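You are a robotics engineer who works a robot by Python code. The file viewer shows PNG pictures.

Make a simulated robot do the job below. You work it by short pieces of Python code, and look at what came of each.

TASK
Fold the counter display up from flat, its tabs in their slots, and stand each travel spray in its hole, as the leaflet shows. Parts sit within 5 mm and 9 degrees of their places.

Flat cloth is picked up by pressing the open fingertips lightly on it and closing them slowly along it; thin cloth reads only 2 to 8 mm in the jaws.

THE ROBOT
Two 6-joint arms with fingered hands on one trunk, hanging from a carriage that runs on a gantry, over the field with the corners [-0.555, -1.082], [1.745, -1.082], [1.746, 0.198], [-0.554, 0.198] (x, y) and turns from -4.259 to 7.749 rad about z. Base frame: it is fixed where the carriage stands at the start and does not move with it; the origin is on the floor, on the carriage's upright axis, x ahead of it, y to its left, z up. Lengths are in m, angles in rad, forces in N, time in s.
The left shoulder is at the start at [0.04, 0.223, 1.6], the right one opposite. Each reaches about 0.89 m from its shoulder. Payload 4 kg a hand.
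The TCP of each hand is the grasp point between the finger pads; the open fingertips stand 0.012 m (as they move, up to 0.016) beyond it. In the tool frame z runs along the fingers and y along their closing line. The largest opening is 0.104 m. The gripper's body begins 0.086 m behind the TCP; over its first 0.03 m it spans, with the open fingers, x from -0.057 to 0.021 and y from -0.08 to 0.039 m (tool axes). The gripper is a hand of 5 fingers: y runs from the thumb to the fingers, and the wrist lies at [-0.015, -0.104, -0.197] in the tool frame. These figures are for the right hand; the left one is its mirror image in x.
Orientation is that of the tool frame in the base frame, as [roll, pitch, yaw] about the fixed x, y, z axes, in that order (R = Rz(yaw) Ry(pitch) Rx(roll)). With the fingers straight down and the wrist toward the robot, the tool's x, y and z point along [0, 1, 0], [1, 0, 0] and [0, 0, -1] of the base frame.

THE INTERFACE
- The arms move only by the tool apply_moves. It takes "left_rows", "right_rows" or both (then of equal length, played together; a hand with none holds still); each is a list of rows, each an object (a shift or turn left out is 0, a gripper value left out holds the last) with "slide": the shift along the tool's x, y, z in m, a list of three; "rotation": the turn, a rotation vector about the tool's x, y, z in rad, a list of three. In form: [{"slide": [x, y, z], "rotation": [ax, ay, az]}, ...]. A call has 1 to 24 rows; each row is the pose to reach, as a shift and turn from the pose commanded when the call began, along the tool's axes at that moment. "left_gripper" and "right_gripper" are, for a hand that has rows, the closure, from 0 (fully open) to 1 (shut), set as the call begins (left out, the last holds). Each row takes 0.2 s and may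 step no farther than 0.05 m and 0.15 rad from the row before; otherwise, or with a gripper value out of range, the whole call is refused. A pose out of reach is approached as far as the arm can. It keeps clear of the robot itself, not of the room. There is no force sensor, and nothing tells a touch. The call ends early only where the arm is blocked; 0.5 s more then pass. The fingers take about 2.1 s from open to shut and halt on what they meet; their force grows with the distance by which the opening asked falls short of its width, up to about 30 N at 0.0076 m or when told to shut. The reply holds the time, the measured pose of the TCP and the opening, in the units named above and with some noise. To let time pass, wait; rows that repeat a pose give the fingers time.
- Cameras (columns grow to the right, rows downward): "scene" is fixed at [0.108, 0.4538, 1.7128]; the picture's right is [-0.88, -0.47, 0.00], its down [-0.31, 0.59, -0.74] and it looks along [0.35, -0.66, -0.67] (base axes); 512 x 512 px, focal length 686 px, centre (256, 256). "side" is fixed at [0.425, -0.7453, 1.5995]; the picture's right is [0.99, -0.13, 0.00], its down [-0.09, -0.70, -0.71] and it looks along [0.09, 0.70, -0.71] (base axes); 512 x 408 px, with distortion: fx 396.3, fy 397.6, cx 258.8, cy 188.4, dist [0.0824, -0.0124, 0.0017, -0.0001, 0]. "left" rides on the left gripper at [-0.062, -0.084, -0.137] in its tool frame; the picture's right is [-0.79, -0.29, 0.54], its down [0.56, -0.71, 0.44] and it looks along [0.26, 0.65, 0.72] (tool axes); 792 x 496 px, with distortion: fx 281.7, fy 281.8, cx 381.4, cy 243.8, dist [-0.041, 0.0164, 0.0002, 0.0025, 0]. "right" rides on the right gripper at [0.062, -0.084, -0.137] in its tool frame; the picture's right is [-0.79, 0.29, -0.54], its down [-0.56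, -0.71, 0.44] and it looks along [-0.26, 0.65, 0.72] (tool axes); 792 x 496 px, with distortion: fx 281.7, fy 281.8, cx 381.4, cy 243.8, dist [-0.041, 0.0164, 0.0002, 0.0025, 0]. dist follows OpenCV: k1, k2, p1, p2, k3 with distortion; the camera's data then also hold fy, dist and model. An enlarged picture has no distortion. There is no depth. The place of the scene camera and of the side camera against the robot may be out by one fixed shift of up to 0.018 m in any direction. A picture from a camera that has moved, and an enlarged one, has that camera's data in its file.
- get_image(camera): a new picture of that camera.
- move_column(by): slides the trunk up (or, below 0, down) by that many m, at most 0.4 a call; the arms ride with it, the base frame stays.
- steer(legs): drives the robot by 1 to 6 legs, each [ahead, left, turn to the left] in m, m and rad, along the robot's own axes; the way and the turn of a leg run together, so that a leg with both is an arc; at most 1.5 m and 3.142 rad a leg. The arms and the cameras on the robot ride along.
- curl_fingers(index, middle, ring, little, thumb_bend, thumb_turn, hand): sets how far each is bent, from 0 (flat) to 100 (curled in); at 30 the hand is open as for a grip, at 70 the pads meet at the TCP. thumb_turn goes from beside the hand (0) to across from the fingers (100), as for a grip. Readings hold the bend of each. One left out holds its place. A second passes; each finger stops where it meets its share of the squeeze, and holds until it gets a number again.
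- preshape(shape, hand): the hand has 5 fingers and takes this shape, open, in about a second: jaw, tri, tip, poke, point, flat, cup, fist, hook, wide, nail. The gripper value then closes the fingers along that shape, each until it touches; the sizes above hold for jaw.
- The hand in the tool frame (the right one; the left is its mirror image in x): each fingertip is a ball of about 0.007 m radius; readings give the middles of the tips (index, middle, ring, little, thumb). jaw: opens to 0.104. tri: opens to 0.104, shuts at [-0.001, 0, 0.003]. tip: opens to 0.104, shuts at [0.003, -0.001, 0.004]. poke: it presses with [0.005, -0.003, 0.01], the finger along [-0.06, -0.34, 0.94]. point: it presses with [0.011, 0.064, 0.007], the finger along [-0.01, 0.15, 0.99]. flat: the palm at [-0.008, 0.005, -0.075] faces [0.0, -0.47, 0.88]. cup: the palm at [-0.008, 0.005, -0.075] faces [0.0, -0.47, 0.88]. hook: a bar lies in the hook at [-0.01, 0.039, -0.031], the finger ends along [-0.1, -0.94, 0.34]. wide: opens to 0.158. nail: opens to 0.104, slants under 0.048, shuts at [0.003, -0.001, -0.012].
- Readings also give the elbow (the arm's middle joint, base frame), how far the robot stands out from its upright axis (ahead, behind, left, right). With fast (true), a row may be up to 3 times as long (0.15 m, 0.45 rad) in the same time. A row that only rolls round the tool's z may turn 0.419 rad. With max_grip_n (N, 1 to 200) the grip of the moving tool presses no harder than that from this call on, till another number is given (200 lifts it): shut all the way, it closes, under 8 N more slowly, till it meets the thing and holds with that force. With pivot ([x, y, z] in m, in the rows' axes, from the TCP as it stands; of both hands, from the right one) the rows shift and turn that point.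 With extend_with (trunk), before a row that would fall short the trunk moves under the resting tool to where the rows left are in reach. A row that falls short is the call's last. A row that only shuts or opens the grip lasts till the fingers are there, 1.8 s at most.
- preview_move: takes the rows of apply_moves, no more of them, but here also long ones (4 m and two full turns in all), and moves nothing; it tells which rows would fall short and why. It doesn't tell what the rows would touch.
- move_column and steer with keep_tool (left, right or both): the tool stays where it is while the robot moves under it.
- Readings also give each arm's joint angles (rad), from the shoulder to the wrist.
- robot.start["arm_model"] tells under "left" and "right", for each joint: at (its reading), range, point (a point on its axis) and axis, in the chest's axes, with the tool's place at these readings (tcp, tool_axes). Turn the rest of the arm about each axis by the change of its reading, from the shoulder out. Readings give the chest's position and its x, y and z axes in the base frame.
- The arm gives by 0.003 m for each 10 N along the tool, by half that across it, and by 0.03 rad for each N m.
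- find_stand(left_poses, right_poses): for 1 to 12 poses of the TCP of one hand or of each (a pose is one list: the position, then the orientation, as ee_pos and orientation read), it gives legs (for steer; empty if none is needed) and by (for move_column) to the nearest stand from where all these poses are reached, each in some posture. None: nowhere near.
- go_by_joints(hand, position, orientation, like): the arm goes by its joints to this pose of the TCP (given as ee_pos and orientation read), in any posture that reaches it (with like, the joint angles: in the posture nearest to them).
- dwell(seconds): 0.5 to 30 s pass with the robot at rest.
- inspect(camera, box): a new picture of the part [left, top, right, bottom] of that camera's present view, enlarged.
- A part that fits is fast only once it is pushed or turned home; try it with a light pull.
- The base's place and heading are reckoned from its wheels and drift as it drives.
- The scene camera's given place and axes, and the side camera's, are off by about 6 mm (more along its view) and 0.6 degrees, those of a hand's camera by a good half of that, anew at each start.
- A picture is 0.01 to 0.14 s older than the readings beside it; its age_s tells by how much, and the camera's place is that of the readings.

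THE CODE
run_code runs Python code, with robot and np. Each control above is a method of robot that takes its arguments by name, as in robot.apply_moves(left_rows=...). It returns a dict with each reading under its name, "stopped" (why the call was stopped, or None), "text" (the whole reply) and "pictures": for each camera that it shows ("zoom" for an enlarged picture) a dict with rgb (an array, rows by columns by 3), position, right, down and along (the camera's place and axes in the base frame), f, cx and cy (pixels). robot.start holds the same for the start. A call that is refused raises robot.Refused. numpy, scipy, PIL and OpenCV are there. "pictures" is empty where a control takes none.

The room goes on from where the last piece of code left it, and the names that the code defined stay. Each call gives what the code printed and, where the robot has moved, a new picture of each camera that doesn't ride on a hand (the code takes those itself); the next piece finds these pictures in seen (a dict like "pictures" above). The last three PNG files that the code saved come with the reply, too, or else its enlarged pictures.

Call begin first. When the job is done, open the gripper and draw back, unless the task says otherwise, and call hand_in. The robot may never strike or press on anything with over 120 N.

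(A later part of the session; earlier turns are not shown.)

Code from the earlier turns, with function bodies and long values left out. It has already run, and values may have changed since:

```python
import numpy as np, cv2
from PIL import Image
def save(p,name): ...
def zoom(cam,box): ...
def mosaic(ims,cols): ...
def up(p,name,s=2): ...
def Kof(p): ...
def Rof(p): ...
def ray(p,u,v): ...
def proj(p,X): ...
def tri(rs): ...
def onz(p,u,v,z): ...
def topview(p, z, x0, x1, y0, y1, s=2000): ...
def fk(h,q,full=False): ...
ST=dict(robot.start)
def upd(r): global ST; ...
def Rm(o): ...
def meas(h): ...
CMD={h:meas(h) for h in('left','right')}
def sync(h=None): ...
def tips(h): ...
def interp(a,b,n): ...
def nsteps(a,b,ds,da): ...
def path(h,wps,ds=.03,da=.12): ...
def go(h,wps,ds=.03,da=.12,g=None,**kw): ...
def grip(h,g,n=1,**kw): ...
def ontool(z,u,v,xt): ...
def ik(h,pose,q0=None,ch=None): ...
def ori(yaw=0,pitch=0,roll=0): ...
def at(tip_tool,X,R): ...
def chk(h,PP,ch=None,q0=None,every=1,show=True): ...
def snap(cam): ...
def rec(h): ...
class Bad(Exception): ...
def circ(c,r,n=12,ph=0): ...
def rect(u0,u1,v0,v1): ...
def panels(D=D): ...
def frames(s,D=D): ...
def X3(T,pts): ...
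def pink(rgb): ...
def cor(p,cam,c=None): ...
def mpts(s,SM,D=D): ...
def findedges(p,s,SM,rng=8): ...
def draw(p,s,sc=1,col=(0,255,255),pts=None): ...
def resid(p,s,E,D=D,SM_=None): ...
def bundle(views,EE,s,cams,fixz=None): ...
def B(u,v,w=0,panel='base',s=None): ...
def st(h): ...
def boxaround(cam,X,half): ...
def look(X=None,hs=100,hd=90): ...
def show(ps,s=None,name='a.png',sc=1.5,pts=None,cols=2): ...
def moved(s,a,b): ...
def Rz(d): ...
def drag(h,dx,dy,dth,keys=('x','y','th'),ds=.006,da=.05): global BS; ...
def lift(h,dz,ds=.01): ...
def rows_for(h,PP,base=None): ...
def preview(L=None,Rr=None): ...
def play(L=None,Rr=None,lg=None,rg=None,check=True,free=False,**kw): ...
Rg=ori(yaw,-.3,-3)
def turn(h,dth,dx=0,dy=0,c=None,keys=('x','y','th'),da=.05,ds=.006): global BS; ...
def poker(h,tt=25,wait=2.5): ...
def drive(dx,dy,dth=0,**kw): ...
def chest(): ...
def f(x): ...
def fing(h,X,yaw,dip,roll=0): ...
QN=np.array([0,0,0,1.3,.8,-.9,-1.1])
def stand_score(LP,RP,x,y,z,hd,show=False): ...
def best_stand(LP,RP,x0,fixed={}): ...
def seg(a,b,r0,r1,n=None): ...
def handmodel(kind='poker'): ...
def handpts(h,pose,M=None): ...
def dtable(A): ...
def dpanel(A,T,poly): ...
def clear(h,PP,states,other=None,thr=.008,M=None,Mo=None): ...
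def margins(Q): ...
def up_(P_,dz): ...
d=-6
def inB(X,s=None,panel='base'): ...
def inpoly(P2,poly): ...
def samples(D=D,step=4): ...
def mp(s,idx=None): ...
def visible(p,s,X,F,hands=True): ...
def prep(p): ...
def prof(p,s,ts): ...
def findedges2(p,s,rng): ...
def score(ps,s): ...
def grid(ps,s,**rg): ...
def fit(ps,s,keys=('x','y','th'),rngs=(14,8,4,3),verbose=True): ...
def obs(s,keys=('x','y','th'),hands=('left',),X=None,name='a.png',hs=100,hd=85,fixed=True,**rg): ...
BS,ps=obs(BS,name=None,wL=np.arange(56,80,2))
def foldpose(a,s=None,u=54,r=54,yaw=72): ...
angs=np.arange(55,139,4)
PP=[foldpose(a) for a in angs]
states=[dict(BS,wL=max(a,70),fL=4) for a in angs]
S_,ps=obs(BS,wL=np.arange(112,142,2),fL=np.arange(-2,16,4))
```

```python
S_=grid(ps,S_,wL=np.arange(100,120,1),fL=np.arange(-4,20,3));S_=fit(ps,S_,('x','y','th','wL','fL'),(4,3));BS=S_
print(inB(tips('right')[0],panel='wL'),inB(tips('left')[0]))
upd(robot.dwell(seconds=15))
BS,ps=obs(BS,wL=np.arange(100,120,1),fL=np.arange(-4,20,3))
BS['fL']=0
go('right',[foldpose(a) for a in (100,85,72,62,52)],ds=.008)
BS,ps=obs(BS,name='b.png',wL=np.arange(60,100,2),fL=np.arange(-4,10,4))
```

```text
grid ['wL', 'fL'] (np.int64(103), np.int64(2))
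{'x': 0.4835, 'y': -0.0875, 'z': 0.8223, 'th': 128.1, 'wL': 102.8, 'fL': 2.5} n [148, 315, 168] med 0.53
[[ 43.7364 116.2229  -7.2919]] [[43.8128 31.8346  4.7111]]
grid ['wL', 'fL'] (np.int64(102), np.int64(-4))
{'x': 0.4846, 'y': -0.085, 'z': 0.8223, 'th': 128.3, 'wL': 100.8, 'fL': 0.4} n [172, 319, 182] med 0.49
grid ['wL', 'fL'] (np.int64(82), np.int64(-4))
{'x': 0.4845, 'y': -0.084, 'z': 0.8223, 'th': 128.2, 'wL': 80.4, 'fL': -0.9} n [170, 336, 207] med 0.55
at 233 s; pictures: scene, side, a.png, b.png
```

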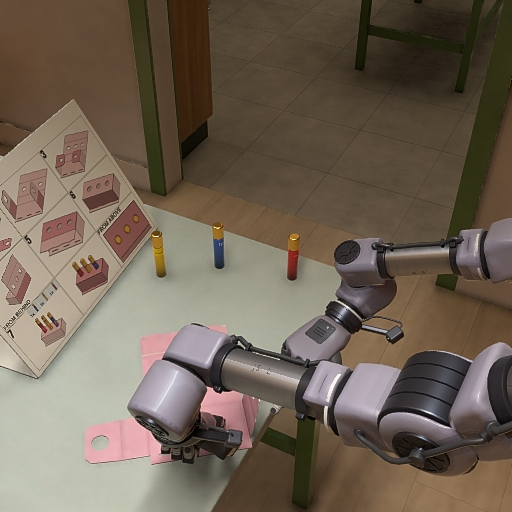

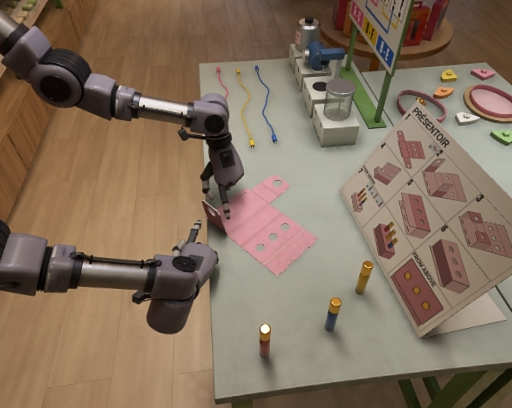

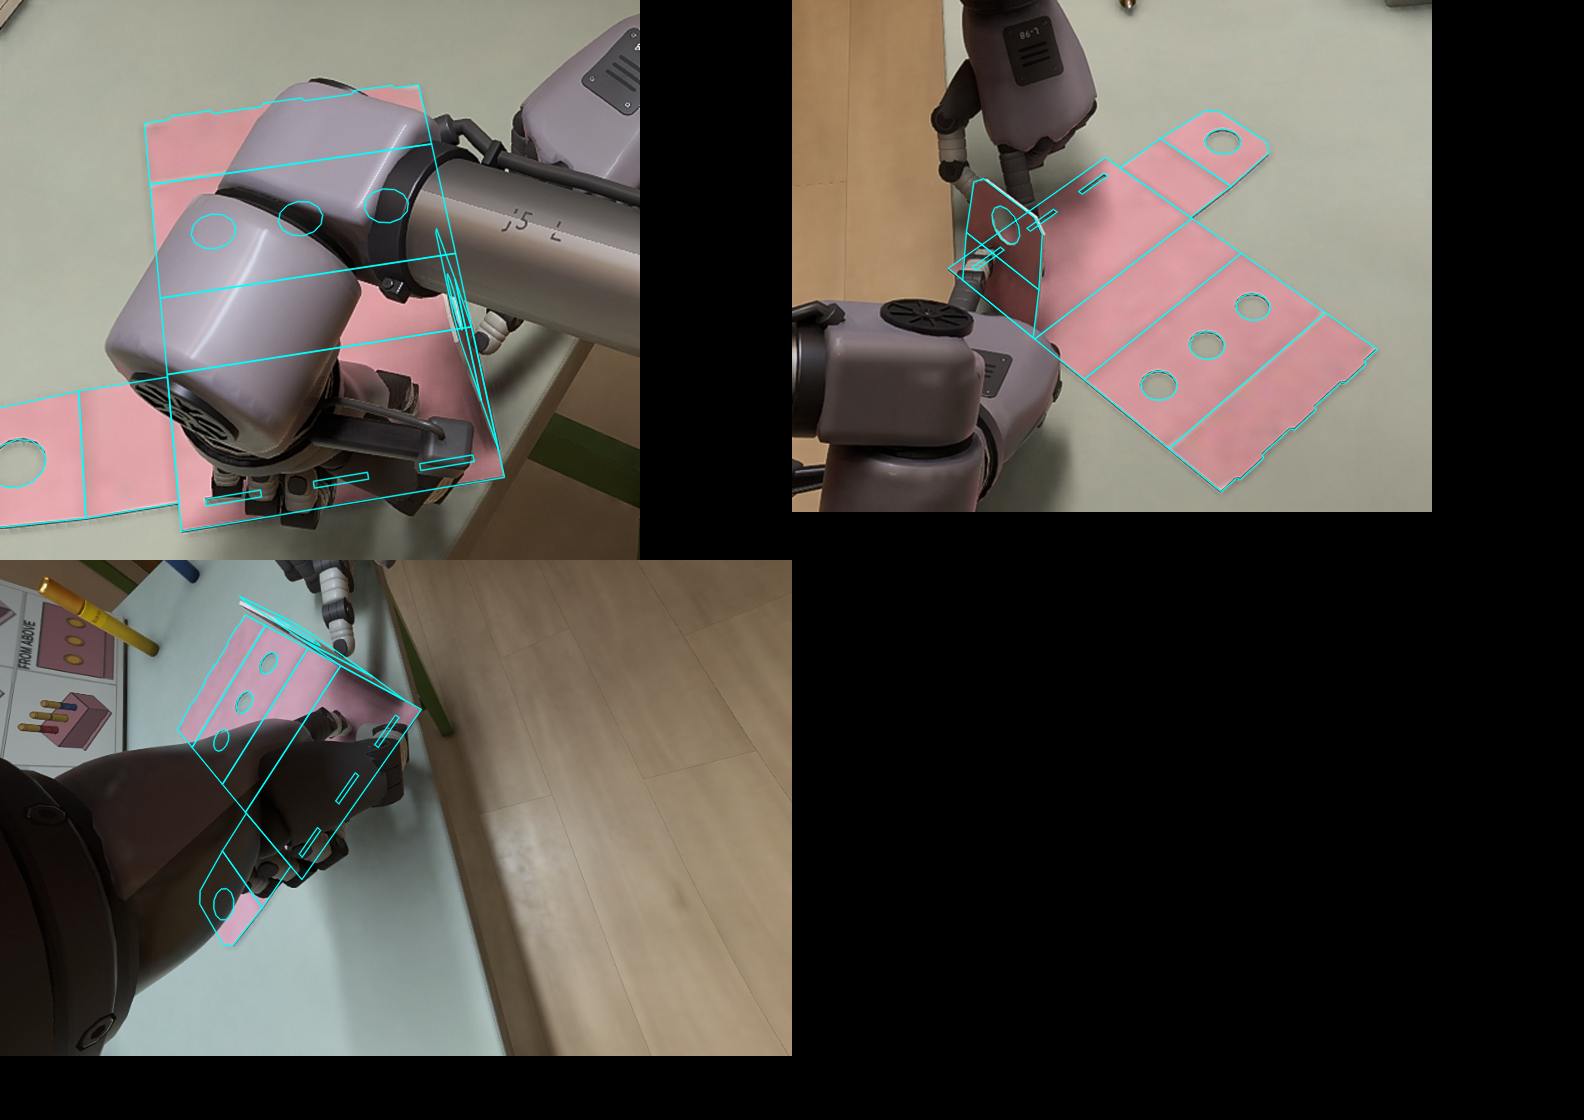

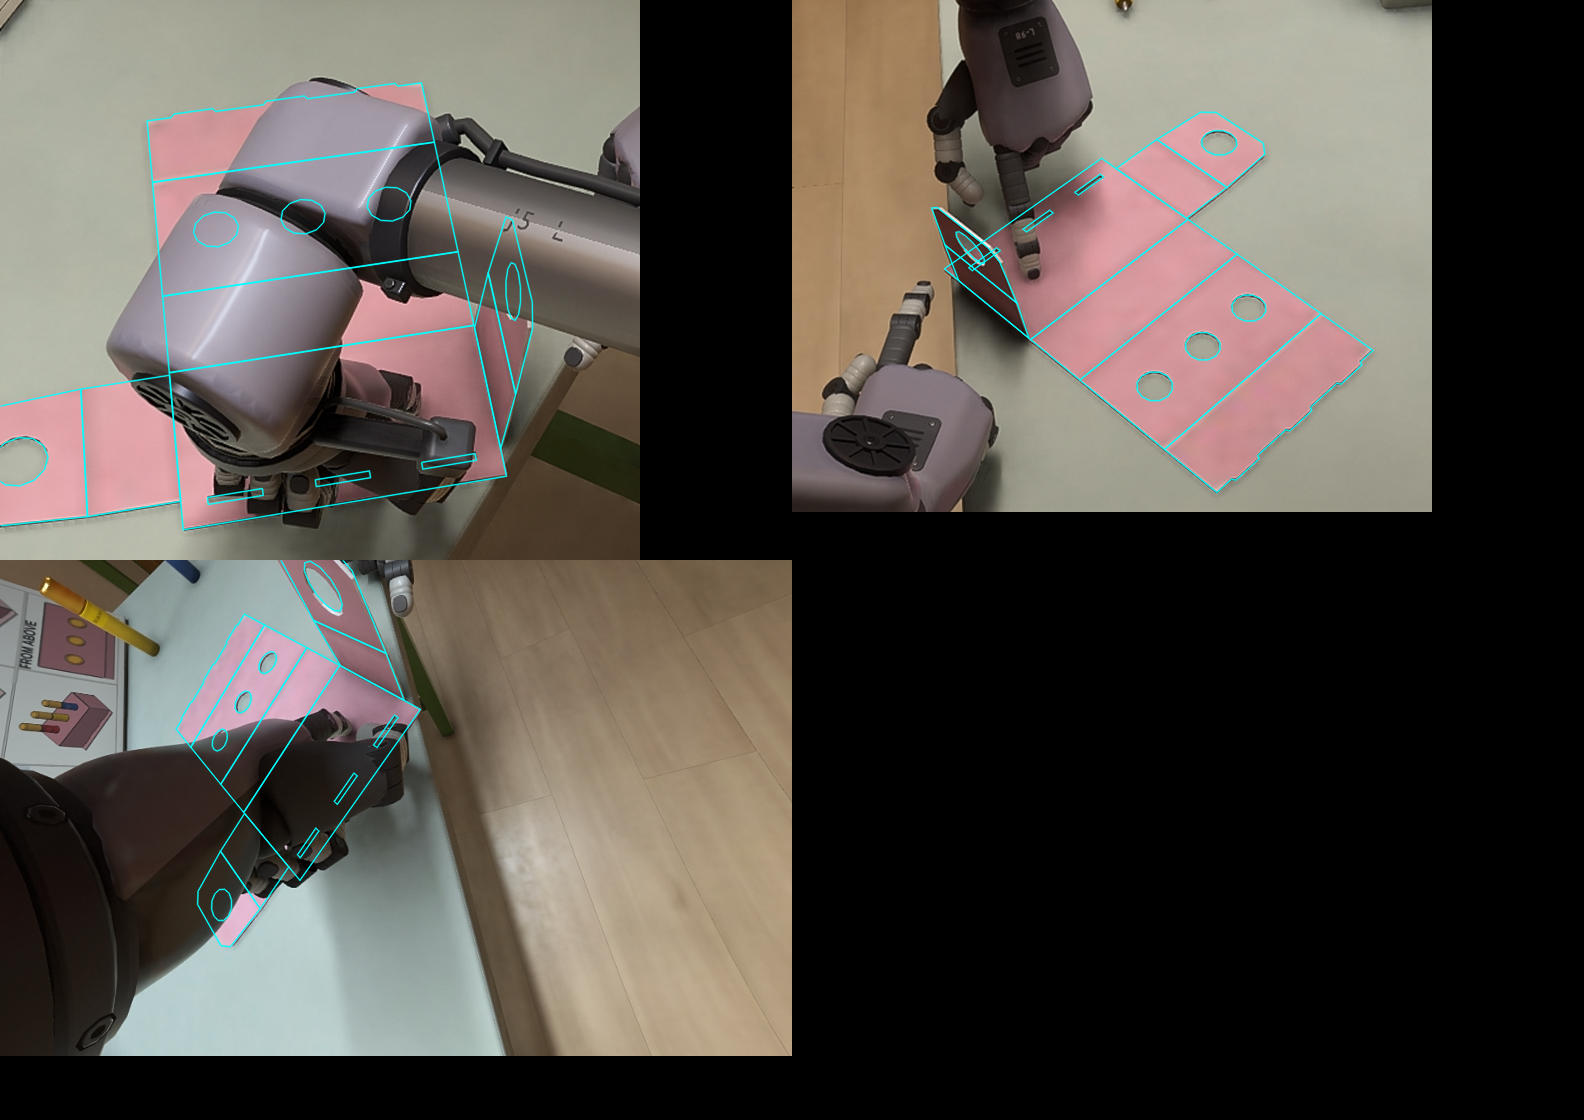

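```python
lift('left',.012,ds=.004);lift('left',.05)
c=CMD['right'];go('right',(c[0]+[-.04,-.06,.05],c[1]),free=True)
upd(robot.preshape(shape='point',hand='left'));r=upd(robot.dwell(seconds=2));print(r['left_bend'],r['left_fingertips'])
BS,ps=obs(BS,name=None,wL=np.arange(70,90,2))
PT={'left':np.array(ST['left_fingertips'][0])}
hold=at(PT['left'],B(48,-10,7),ori(-72,8))
print(ik('left',hold))
go('left',[up_(hold,.04)],free=True);go('left',[up_(hold,.012)],ds=.008,free=True);st('left')
for dz in(.002,-.001,-.003,-.005): go('left',up_(hold,dz),ds=.003);st('left')
for i in range(6):
    r=upd(robot.dwell(seconds=.5));print(r['clock'],r['left_bend'][0],end=' ');st('left')
for i in range(4):
    lift('right',.02*(-1)**i);st('left')
BS,ps=obs(BS,wL=np.arange(70,90,2))
```

```text
[29.0, 100.0, 100.0, 100.0, 99.0, 87.0] [[-0.0102, 0.0629, 0.0], [0.0107, -0.006, -0.0575], [0.0259, -0.0099, -0.0616], [0.0418, -0.0111, -0.0674], [-0.0176, 0.0307, -0.0267]]
grid ['wL'] (np.int64(82),)
{'x': 0.4813, 'y': -0.0769, 'z': 0.8223, 'th': 126.6, 'wL': 81.0, 'fL': -0.9} n [209, 341, 238] med 0.46
(array([ 0.7729, -0.0196,  0.    ,  0.4002,  0.5362, -1.0653, -1.4852]), np.float64(2.5710651212332752e-08))
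cmd [0.4511 0.0304 0.8505] d [-0.1  0.8  0.8] rot [-2. -2.  3.] tipz [842.7 909.1 913.7 919.7 873.5] loc [[-10.2, 62.9, 0.0], [10.7, -6.0, -57.5], [-17.6, 30.7, -26.7]]
cmd [0.4512 0.03   0.8401] d [-1.4 -0.   0. ] rot [-3. -2.  2.] tipz [831.5 897.9 902.5 908.4 862.4] loc [[-10.2, 62.9, 0.0], [10.7, -6.0, -57.5], [-17.6, 30.7, -26.7]]
cmd [0.4512 0.03   0.8371] d [0.7 0.4 0.6] rot [-3. -2.  5.] tipz [829.1 895.5 900.1 906.  860. ] loc [[-10.2, 62.9, 0.0], [10.7, -6.0, -57.5], [-17.6, 30.7, -26.7]]
cmd [0.4512 0.03   0.8351] d [1.2 0.4 1.5] rot [-6. -4.  5.] tipz [828.3 894.4 899.  905.  859. ] loc [[-10.2, 62.9, 0.0], [10.7, -6.0, -57.5], [-17.6, 30.7, -26.7]]
cmd [0.4512 0.03   0.8331] d [-0.5  1.1  2. ] rot [-10.  -5.   5.] tipz [827.  892.9 897.5 903.5 857.6] loc [[-10.2, 62.9, 0.0], [10.7, -6.0, -57.5], [-17.6, 30.7, -26.7]]
246.1 29.0 cmd [0.4512 0.03   0.8331] d [-0.6  0.8  1.6] rot [-10.  -7.   7.] tipz [826.7 892.5 897.1 903.1 857.2] loc [[-10.2, 62.9, 0.0], [10.7, -6.0, -57.5], [-17.6, 30.7, -26.7]]
246.6 29.0 cmd [0.4512 0.03   0.8331] d [ 0.1 -0.6  2.5] rot [-10.  -7.   7.] tipz [827.6 893.4 898.  904.  858.1] loc [[-10.2, 62.9, 0.0], [10.7, -6.0, -57.5], [-17.6, 30.7, -26.7]]
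247.1 29.0 cmd [0.4512 0.03   0.8331] d [ 0.2 -0.6  2.5] rot [-10.  -7.   7.] tipz [827.6 893.4 898.  904.  858.1] loc [[-10.2, 62.9, 0.0], [10.7, -6.0, -57.5], [-17.6, 30.7, -26.7]]
247.6 29.0 cmd [0.4512 0.03   0.8331] d [ 0.2 -0.6  2.5] rot [-10.  -7.   7.] tipz [827.6 893.4 898.  904.  858.1] loc [[-10.2, 62.9, 0.0], [10.7, -6.0, -57.5], [-17.6, 30.7, -26.7]]
248.1 29.0 cmd [0.4512 0.03   0.8331] d [ 0.2 -0.6  2.5] rot [-10.  -7.   7.] tipz [827.6 893.4 898.  904.  858.1] loc [[-10.2, 62.9, 0.0], [10.7, -6.0, -57.5], [-17.6, 30.7, -26.7]]
248.6 29.0 cmd [0.4512 0.03   0.8331] d [ 0.1 -0.8  2.2] rot [-10.  -8.   6.] tipz [828.4 893.1 897.8 903.7 857.8] loc [[-10.9, 63.1, -1.2], [10.7, -6.0, -57.5], [-17.6, 30.7, -26.7]]
cmd [0.4512 0.03   0.8331] d [ 0.2 -0.8  2.6] rot [-12.  -8.   5.] tipz [828.7 893.5 898.2 904.1 858.3] loc [[-10.9, 63.3, -1.0], [10.7, -6.0, -57.5], [-17.6, 30.7, -26.7]]
cmd [0.4512 0.03   0.8331] d [ 0.1 -1.   2.4] rot [-9. -7.  7.] tipz [828.3 893.3 898.  903.9 858. ] loc [[-10.9, 63.3, -1.0], [10.7, -6.0, -57.5], [-17.6, 30.7, -26.7]]
cmd [0.4512 0.03   0.8331] d [ 0.1 -0.8  2.6] rot [-11.  -8.   5.] tipz [828.7 893.5 898.2 904.1 858.2] loc [[-10.9, 63.3, -1.0], [10.7, -6.0, -57.5], [-17.6, 30.7, -26.7]]
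cmd [0.4512 0.03   0.8331] d [ 0.1 -0.9  2.3] rot [-10.  -8.   7.] tipz [828.8 893.2 897.9 903.8 857.9] loc [[-10.9, 62.8, -1.4], [10.7, -6.0, -57.5], [-17.6, 30.7, -26.7]]
grid ['wL'] (np.int64(80),)
{'x': 0.4814, 'y': -0.077, 'z': 0.8223, 'th': 126.6, 'wL': 80.1, 'fL': -0.9} n [135, 335, 244] med 0.39
at 253 s; pictures: scene, side, a.png
```

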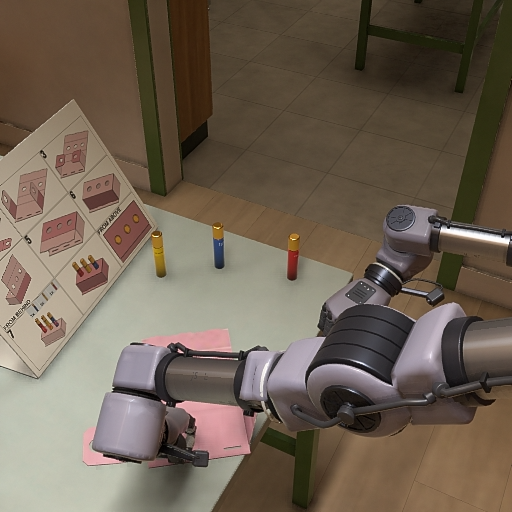

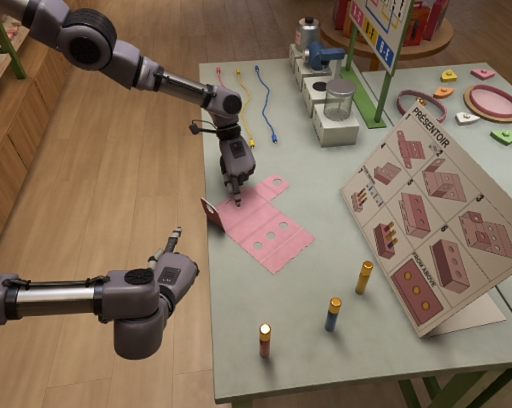

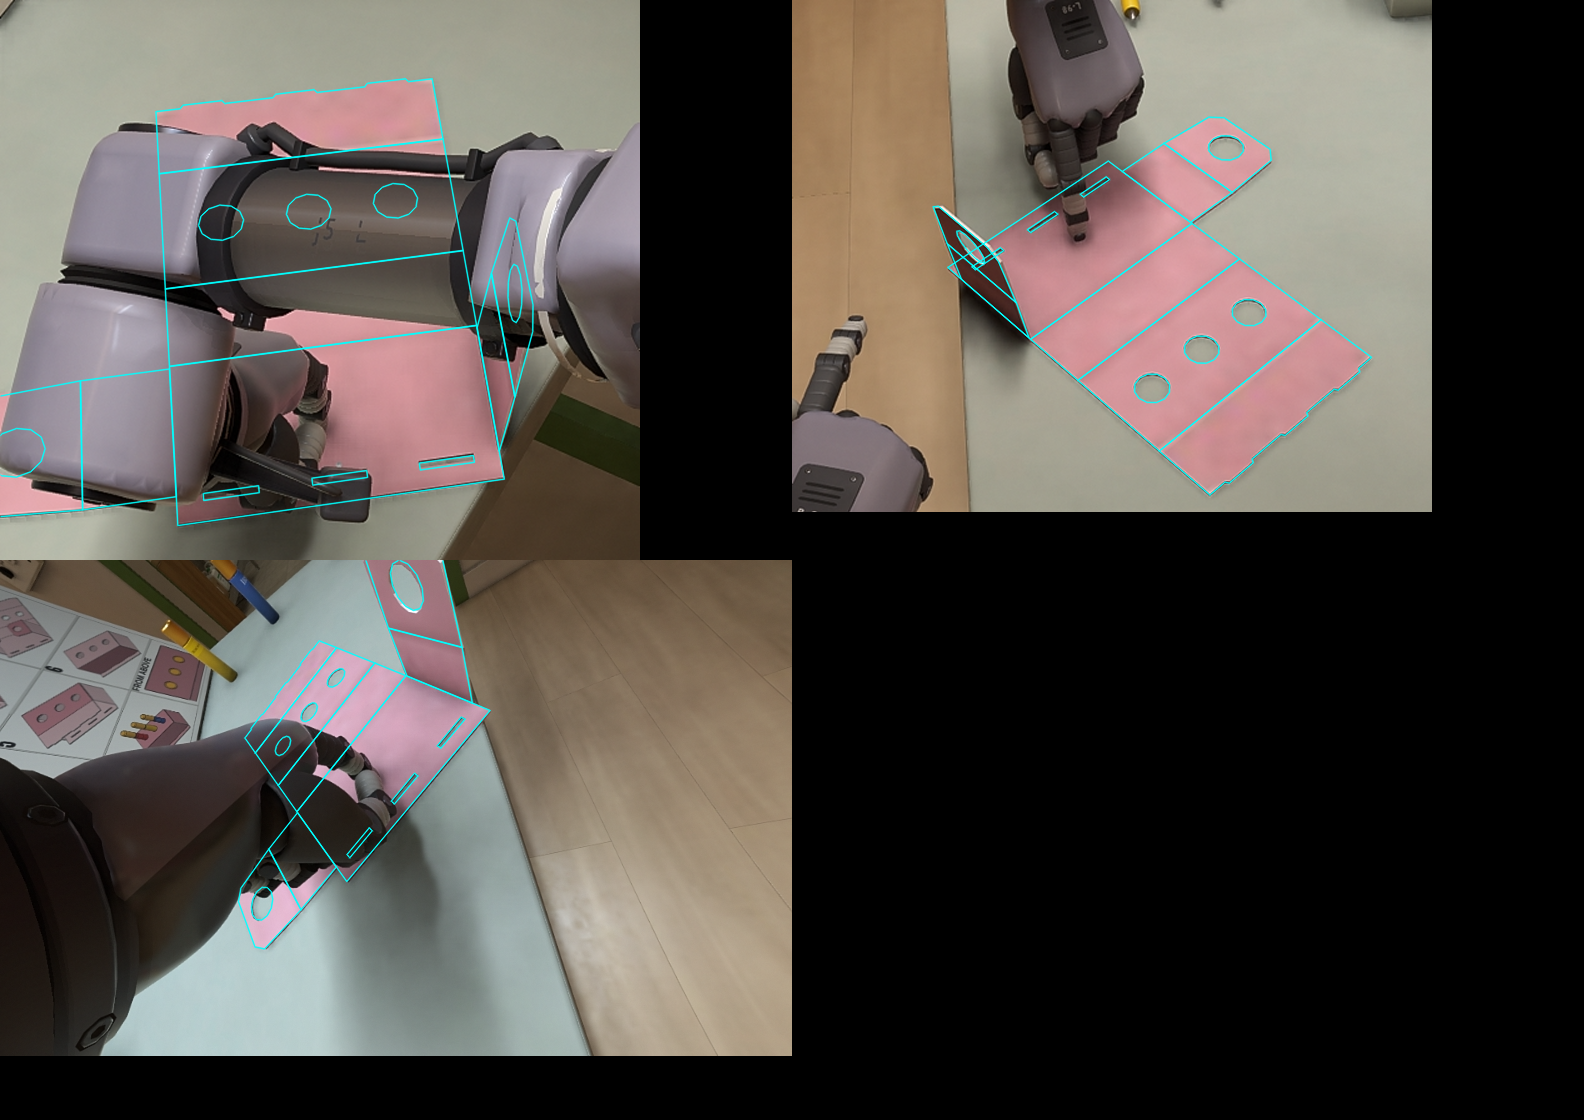

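```python
BS['fL']=0
HP=handmodel();HP['tip']=seg([.0105,.063,0],[.011,.060,-.006],.007,.007,2)
HP['index']=np.vstack([seg([.011,.056,-.015],[.012,.047,-.036],.008,.009),seg([.012,.047,-.036],[.013,.03,-.082],.009,.01)])
HP['thumb']=np.vstack([seg([.008,-.031,-.091],[.010,-.018,-.046],.015,.012),seg([.010,-.018,-.046],[.014,.006,-.023],.011,.01),seg([.014,.006,-.023],[.018,.031,-.027],.01,.008)])
def foldpose(a,s=None,u=50,r=52,yaw=76):
    s=dict(BS if s is None else s,wL=a);return fing('right',B(u,75+r,-8.5,'wL',s),yaw,16+9*np.clip((a-40)/90,0,1))
angs=np.arange(66,133,3);PP=[foldpose(a) for a in angs];states=[dict(BS,wL=max(a,80),fL=4) for a in angs]
clear('right',PP,states,CMD['left'],Mo=HP);chk('right',PP);clear('left',[CMD['left']]*len(states),states,M=HP)
go('left',up_(hold,-.006))
play(Rr=path('right',[PP[0]],ds=.015)+PP);st('right');st('left')
BS,ps=obs(BS,wL=np.arange(104,142,2),fL=np.arange(-2,20,4))
```

```text
right clear: {'tip/fL': (0.6, 20), 'tip/wL': (4.8, 21)}
right maxerr 0.0026 maxstep 0.58 qend [ 0.69 -0.17  0.    0.33  0.97 -0.93 -1.81] min|q6| 0.93 q2min -0.17
left clear: {'tip/table': (-3.7, 0), 'tip/base': (-5.0, 0)}
cmd [ 0.4081 -0.1514  0.8163] d [ 0.8 -1.1  1.9] rot [-7. -2. -5.] tipz [869.6 871.2 876.5 879.6 872.7] loc [[16.2, 97.5, -26.2], [-9.7, -7.0, -56.9], [36.5, 39.2, -45.8]]
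cmd [0.4512 0.03   0.8321] d [ 0.3 -0.1  3.2] rot [-16.  -7.   4.] tipz [827.4 893.1 897.7 903.6 858. ] loc [[-10.0, 63.4, 0.1], [10.7, -6.0, -57.5], [-17.6, 30.7, -26.7]]
grid ['wL', 'fL'] (np.int64(132), np.int64(-2))
{'x': 0.4815, 'y': -0.0768, 'z': 0.8223, 'th': 126.6, 'wL': 132.9, 'fL': -2.3} n [123, 263, 229] med 0.64
at 261 s; pictures: scene, side, a.png
```

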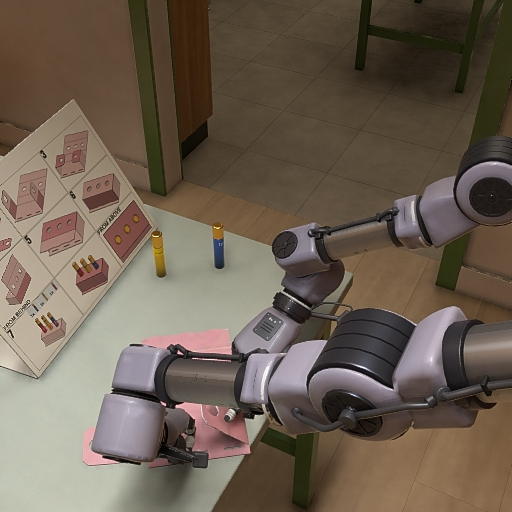

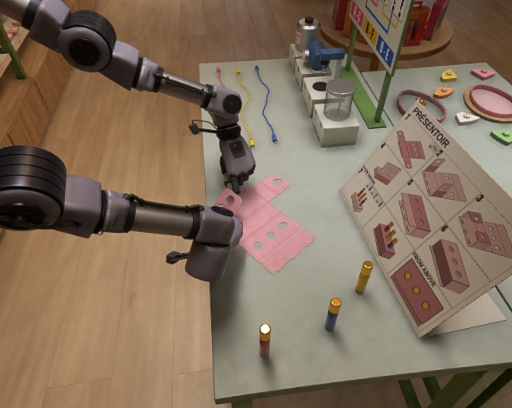

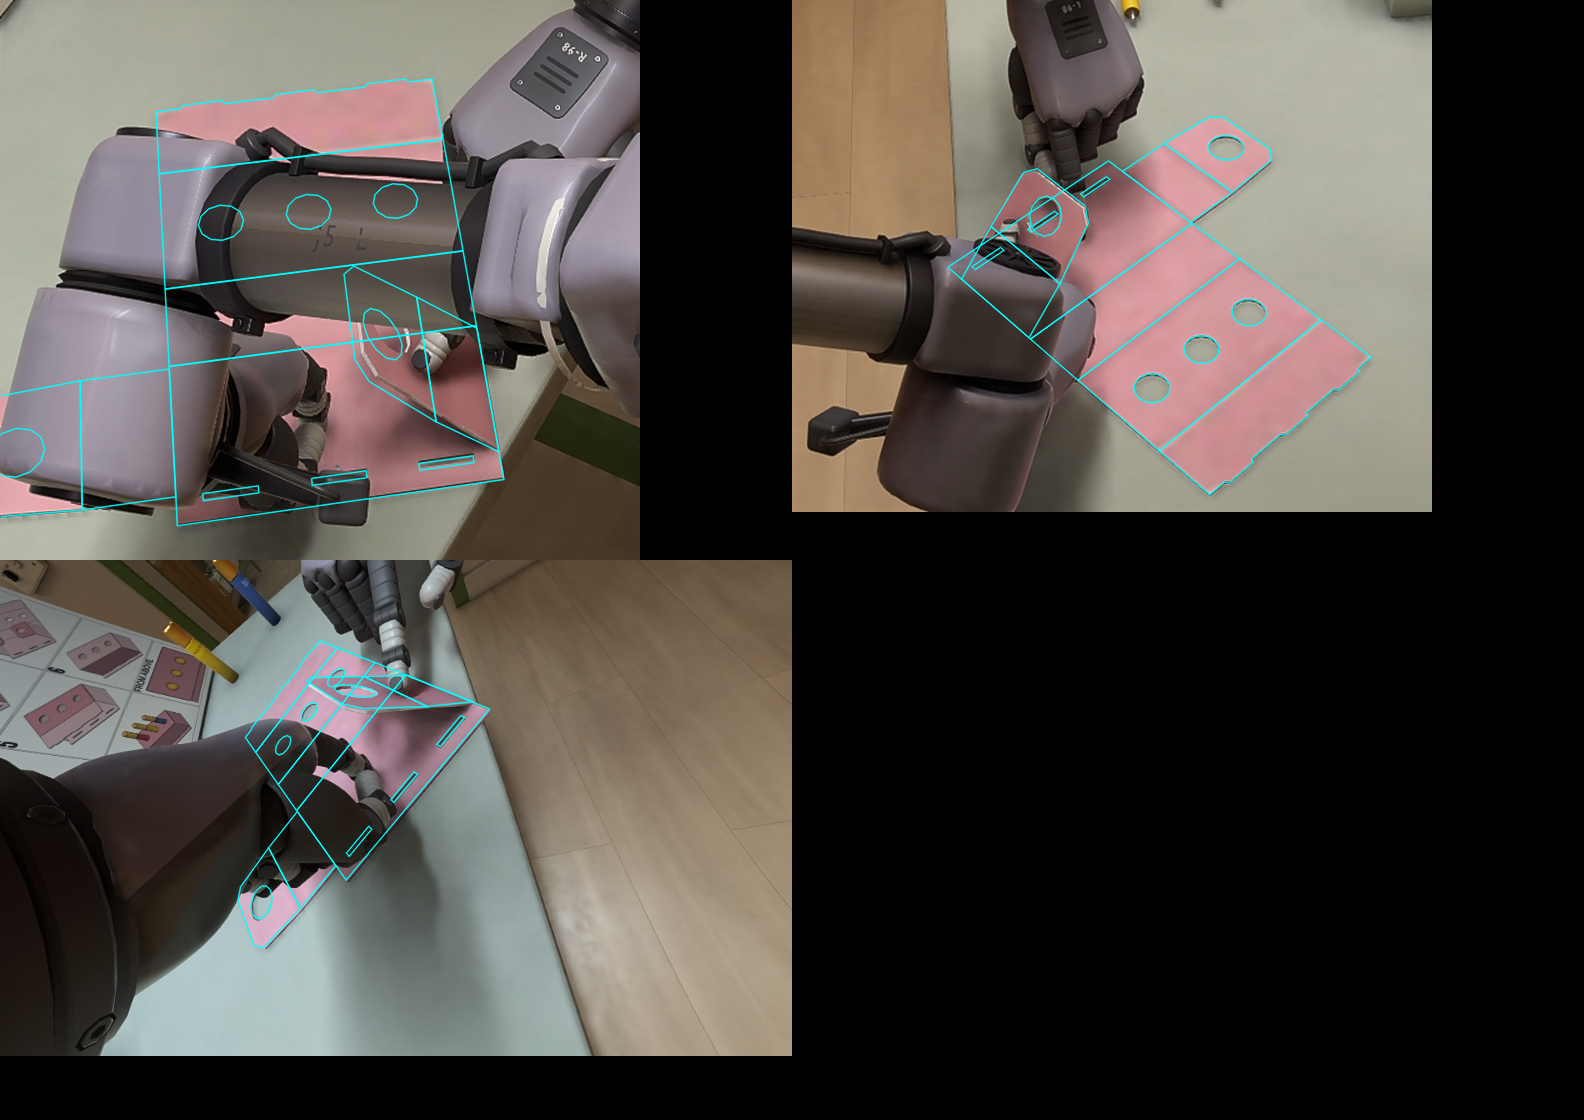

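```python
BS['fL']=0
play(Rr=PP[::-2]);c=CMD['right'];go('right',(c[0]+[-.02,-.03,.02],c[1]))
BS,ps=obs(BS,wL=np.arange(76,110,2),fL=np.arange(-4,10,4))
```

```text
grid ['wL', 'fL'] (np.int64(96), np.int64(-4))
{'x': 0.4815, 'y': -0.077, 'z': 0.8223, 'th': 126.6, 'wL': 95.1, 'fL': -0.3} n [135, 333, 247] med 0.57
at 266 s; pictures: scene, side, a.png
```

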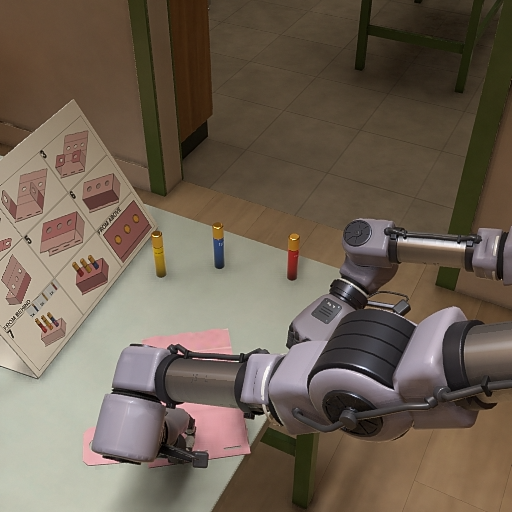

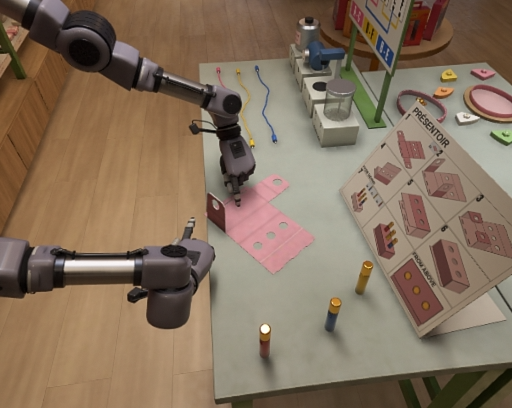

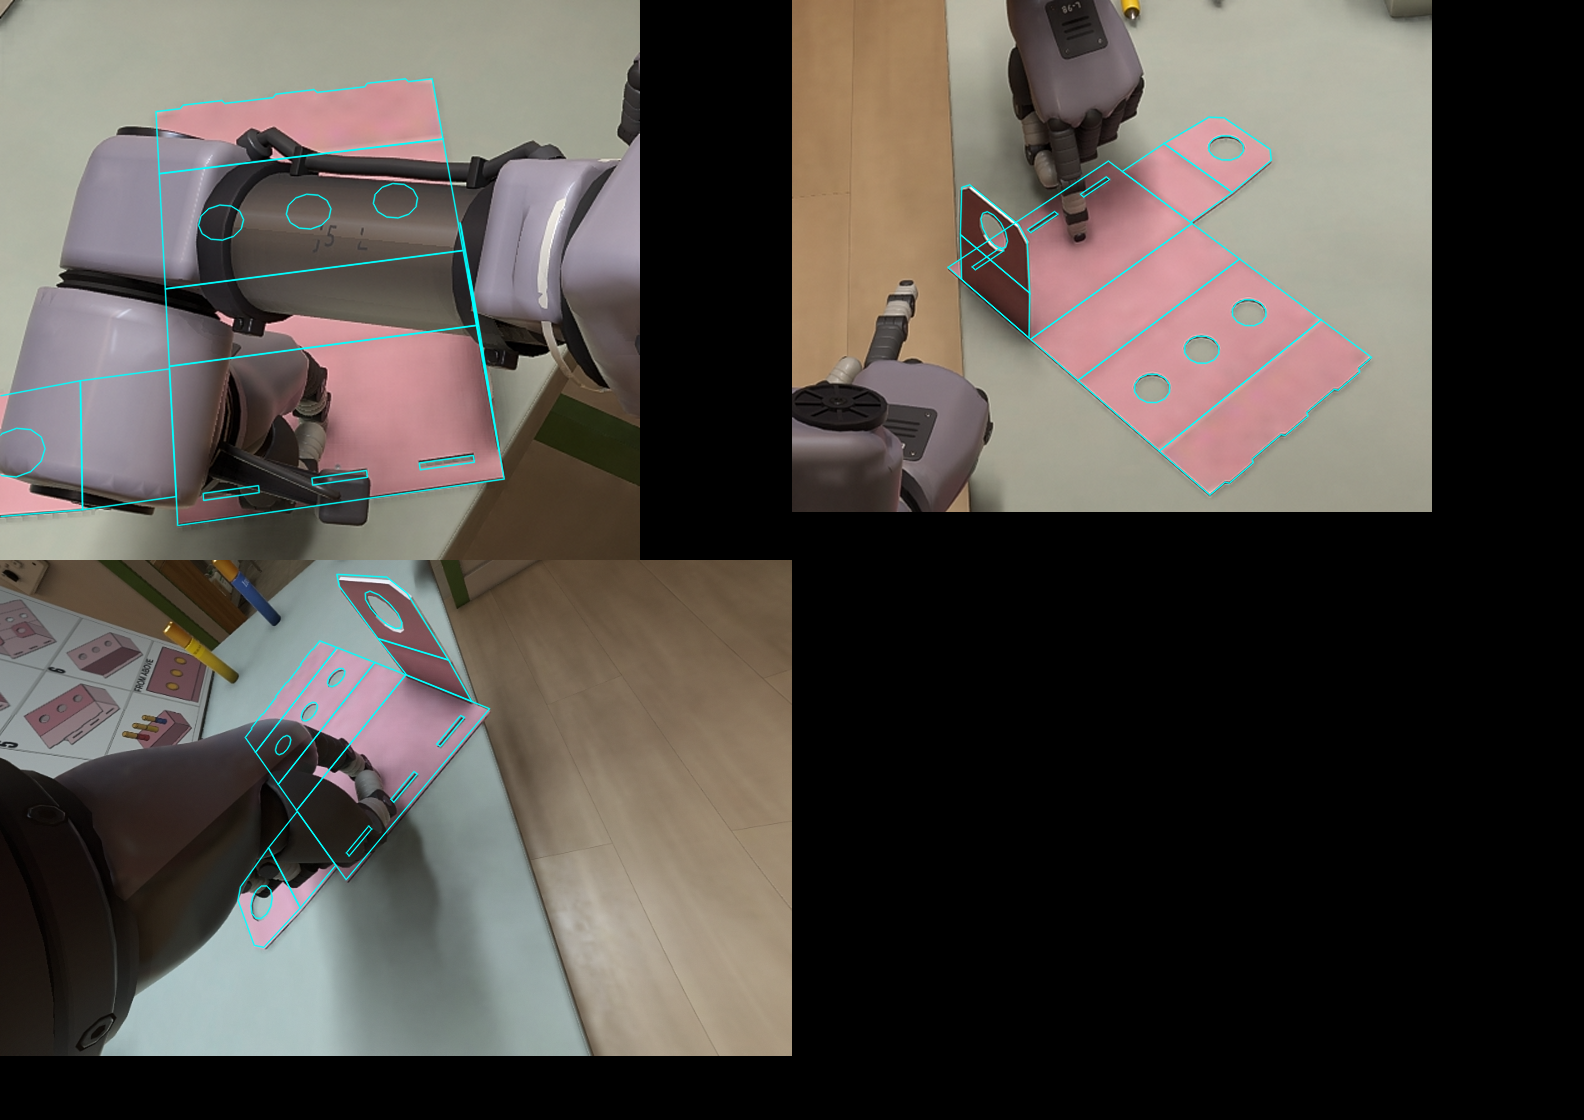

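```python
lift('left',.012,ds=.004);lift('left',.08)
go('left',[(np.array([.33,.12,1.0]),ori(-45,0))],free=True)
go('right',[up_(CMD['right'],.1),(np.array([.28,-.30,1.02]),ori(45,0))],free=True)
upd(robot.preshape(shape='jaw',hand='right'))
drive(.03,.17)
BS,ps=obs(BS,hands=('left',),wL=np.arange(90,100,2))
BS['fL']=0
Xg=B(42,75+52,-.75,'wL');Rg=ori(BS['th']-90,4);print(Xg)
tgt=dict(BS,x=.443,y=-.085,th=210)
g0=(Xg,Rg);d=tgt['th']-BS['th'];g1=(B(42,75+52,-.75,'wL',tgt),Rz(d)@Rg)
for w in(up_(g0,.08),g0,g1): print(ik('right',w,QN))
print(preview(Rr=path('right',[up_(g0,.08),g0,g1]))[:200])
```

```text
right hand would fall short: row 9, 10 (row 9: the arm would meet the robot's body; short by 0.016 m and 0.07 rad; another posture of the arm reaches the last pose; with extend_with the robot looks for a place from which the rows are in reach)
right fingertips at the last pose, as now bent (base frame): [[0.338, -0.221, 1.045], [0.282, -0.312, 1.077], [0.291, -0.325, 1.083], [0.302, -0.337, 1.087], [0.282, -0.247, 1.065]]
Traceback (most recent call last):
  File "code52", line 4, in <module>
    go('right',[up_(CMD['right'],.1),(np.array([.28,-.30,1.02]),ori(45,0))],free=True)
    ~~^^^^^^^^^^^^^^^^^^^^^^^^^^^^^^^^^^^^^^^^^^^^^^^^^^^^^^^^^^^^^^^^^^^^^^^^^^^^^^^^
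  File "code8", line 45, in go
    return play(L=PP,lg=g,**kw) if h=='left' else play(Rr=PP,rg=g,**kw)
                                                  ~~~~^^^^^^^^^^^^^^^^^
  File "code22", line 6, in play
    if not t.startswith('every row is in reach'): print(t[:600]);raise Bad('preview')
                                                                 ^^^^^^^^^^^^^^^^^^^^
Bad: preview
at 271 s; pictures: scene, side
```

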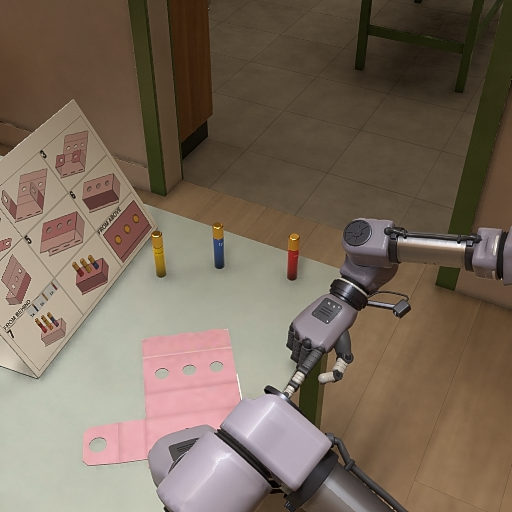

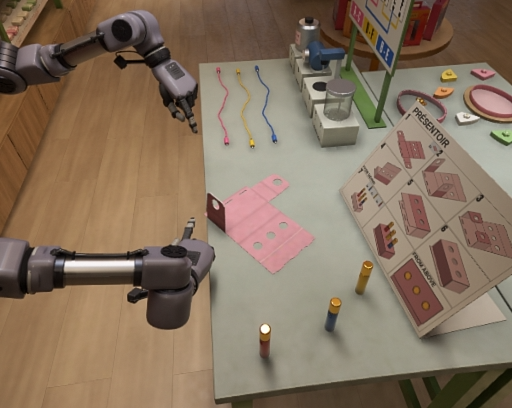

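```python
def parkpose(h,z=1.04,a=.40,b=.27):
    cp,cR=chest();sg=1 if h=='left' else -1
    X=cp+cR@np.array([a,sg*b,0]);X[2]=z;return (X,cR@ori(-35*sg,0))
def park(h,rise=.0,**k):
    go(h,([up_(CMD[h],rise)] if rise else [])+[parkpose(h,**k)],free=True)
park('right',.1)
upd(robot.preshape(shape='jaw',hand='right'))
drive(.03,.17)
BS,ps=obs(BS,hands=('left','right'),wL=np.arange(90,100,2))
BS['fL']=0
Xg=B(42,75+52,-.75,'wL');Rg=ori(BS['th']-90,4);print(Xg)
tgt=dict(BS,x=.443,y=-.085,th=210)
g0=(Xg,Rg);d=tgt['th']-BS['th'];g1=(B(42,75+52,-.75,'wL',tgt),Rz(d)@Rg)
for w in(up_(g0,.08),g0,g1): print(ik('right',w,QN))
print(preview(Rr=path('right',[up_(g0,.08),g0,g1]))[:200])
```

```text
robot [-0.0897, 0.0098, 0.003] [-0.0907, 0.009, 1.4496] [1.0, 0.0014, 0.0001] 
grid ['wL'] (np.int64(96),)
{'x': 0.4813, 'y': -0.0769, 'z': 0.8223, 'th': 126.6, 'wL': 95.2, 'fL': -0.3} n [297, 336, 342, 321] med 0.43
[ 0.3992 -0.0855  0.8742]
(array([ 0.1427, -0.3587,  0.    ,  1.6692, -0.0105, -1.3496, -0.6697]), np.float64(4.73271773514378e-08))
(array([ 0.1374, -0.2934,  0.    ,  1.4311,  0.0584, -1.1068, -0.6791]), np.float64(4.854819341633079e-08))
(array([ 0.8905, -0.0462,  0.    ,  0.2741,  0.4767, -1.4619, -2.1774]), np.float64(0.0017015038218776348))
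right hand would fall short: row 6, 7, 8, 9, 10, 11, 12, 13, 24 (row 6: the arm would meet the robot's body; short by 0.028 m and 0.017 rad; the last pose is in reach with the trunk moved by -0.1 m; w
at 276 s; pictures: scene, side, a.png
```

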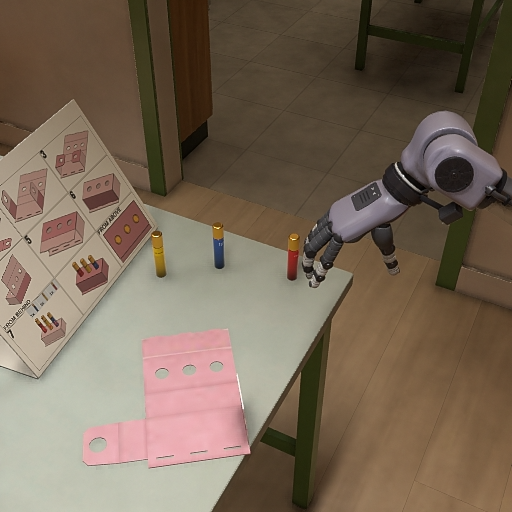

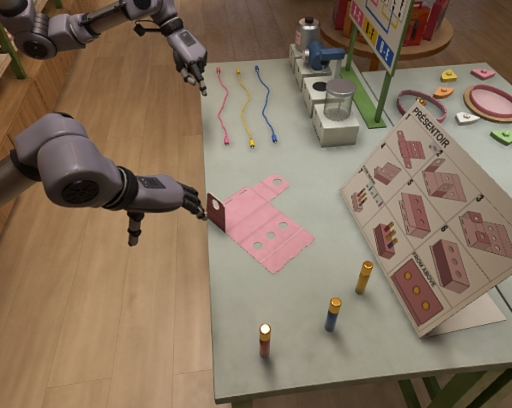

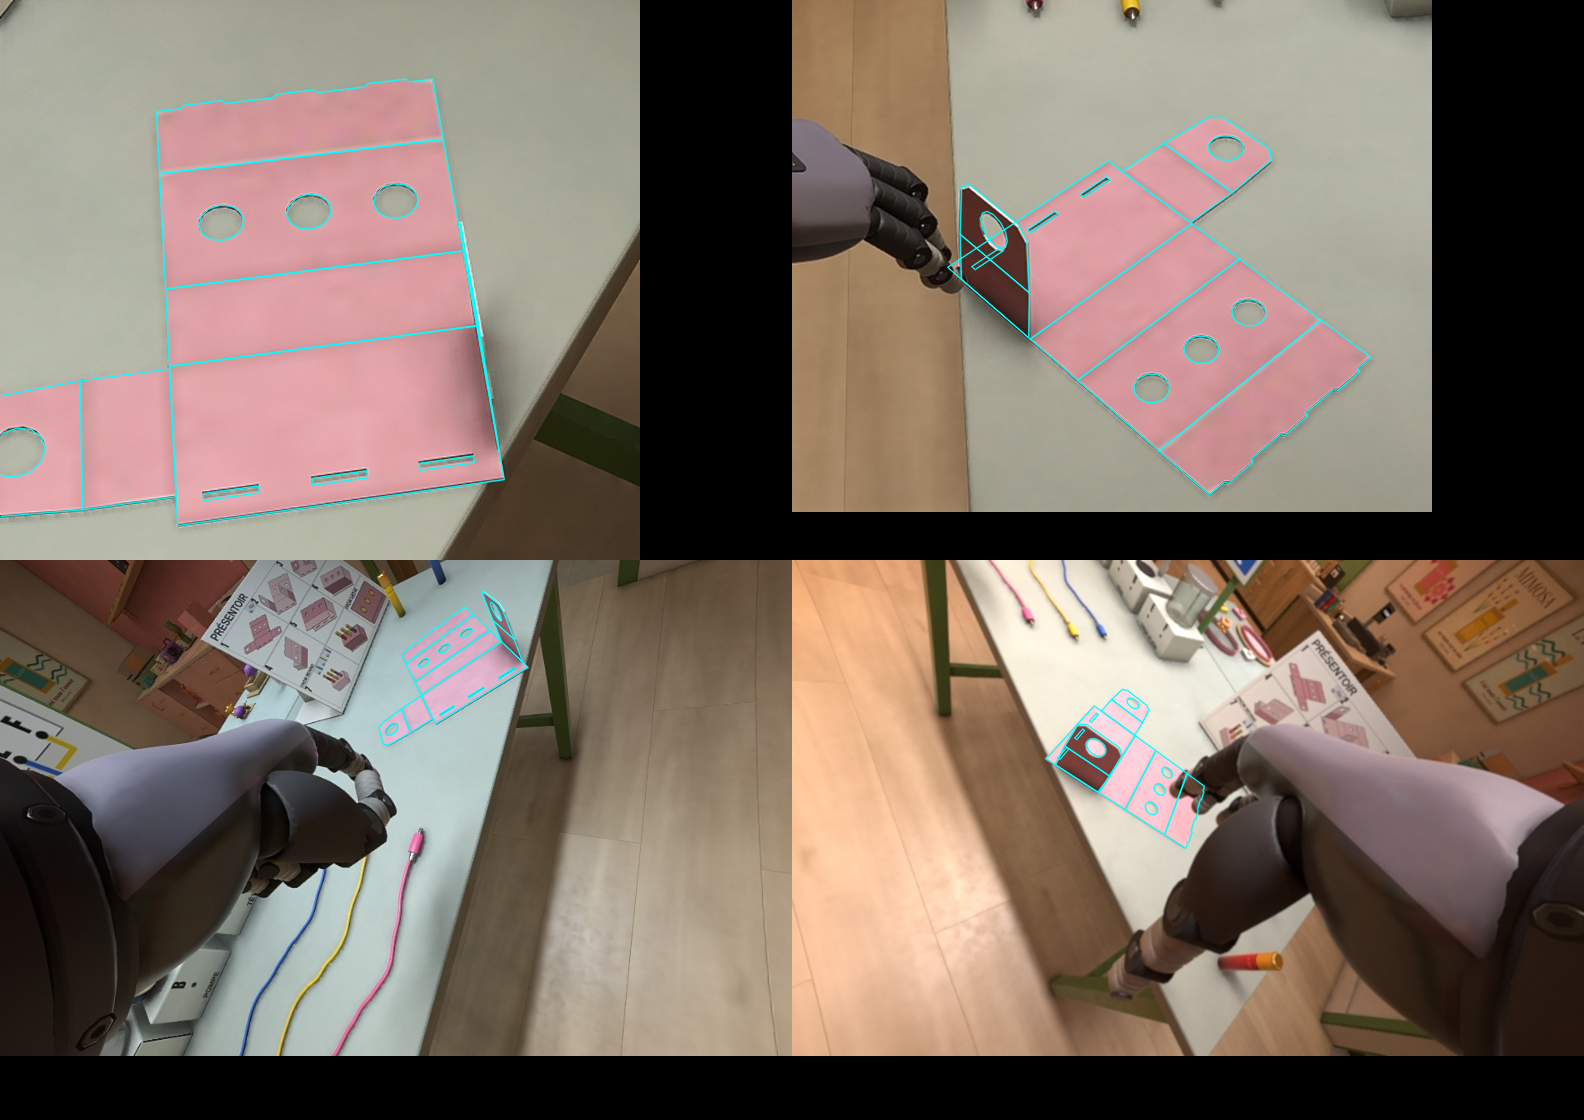

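```python
xs=best_stand([],[up_(g0,.08),g0,g1],[-.04,.02,1.44,10])
def gostand(xs):
    cp,cR=chest();hd=np.degrees(np.arctan2(cR[1,0],cR[0,0]))
    if xs[2]-cp[2]>.01: upd(robot.move_column(by=float(xs[2]-cp[2])))
    drive(xs[0]-cp[0],xs[1]-cp[1],xs[3]-hd if abs(xs[3]-hd)>.5 else 0)
    if xs[2]-cp[2]<-.01: upd(robot.move_column(by=float(xs[2]-cp[2])));sync();print(ST['chest position'])
```

```text
right [-0.32  0.15  0.    2.    0.28 -1.11 -0.25] 0.0
   right [-0.28  0.11  0.    1.72  0.3  -0.89 -0.35] 0.0
   right [ 0.16  0.4   0.    1.22  0.95 -1.6  -1.92] 0.0
stand [-0.0363  0.0553  1.497  20.1598] score 1.0161113835739797
at 276 s; pictures: none, as the robot has not moved
```

```python
print(stand_score([],[up_(g0,.08),g0,g1],-.06,.03,1.45,16,show=True))
go('left',parkpose('left',z=1.1,a=.38,b=.25),free=True)
gostand([-.06,.03,1.45,16])
grip('right',.55,3,max_grip_n=10)
go('right',[up_(g0,.12),up_(g0,.075)],free=True)
BS,ps=obs(BS,hands=('right',),wL=np.arange(90,100,2));BS['fL']=0
print(fit(ps[2:],BS,('x','y','th'),(5,3)));print(ST['right_fingertips'],ST['right_grip_width']);print(inB(tips('right'),panel='wL'))
```

```text
right [-0.14 -0.    0.    2.02  0.19 -1.34 -0.35] 0.0
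   right [-0.15 -0.    0.    1.77  0.22 -1.09 -0.41] 0.0
   right [ 0.29  0.3   0.    1.26  0.83 -1.74 -1.86] 0.0
0.5291566687844755
robot [-0.0591, 0.0264, 0.281] [-0.0606, 0.029, 1.4503] [0.9609, 0.2768, 0.0] 
grid ['wL'] (np.int64(94),)
{'x': 0.4816, 'y': -0.0772, 'z': 0.8223, 'th': 126.6, 'wL': 94.5} n [268, 338, 205] med 0.47
{'x': 0.4823, 'y': -0.078, 'z': 0.8223, 'th': 126.8, 'wL': 94.5} n [205] med 0.49
{'x': 0.48229875095707686, 'y': -0.07797982328470693, 'z': 0.8223, 'th': 126.80609046668064, 'wL': 94.5044135631134, 'fL': 0, 'rol': 0, 'pit': 0}
[[0.0076, 0.0302, 0.0042], [-0.0104, 0.0309, 0.0039], [-0.0288, 0.032, 0.0007], [-0.0498, 0.0315, -0.0116], [0.0003, -0.032, 0.0031]] 0.047
[[ 49.8647 197.8687  22.838 ]
 [ 31.8633 198.1365  23.5146]
 [ 13.4553 201.3066  24.5675]
 [ -7.5697 213.5581  23.9443]
 [ 42.6358 198.4542 -39.3773]]
at 284 s; pictures: scene, side, a.png
```

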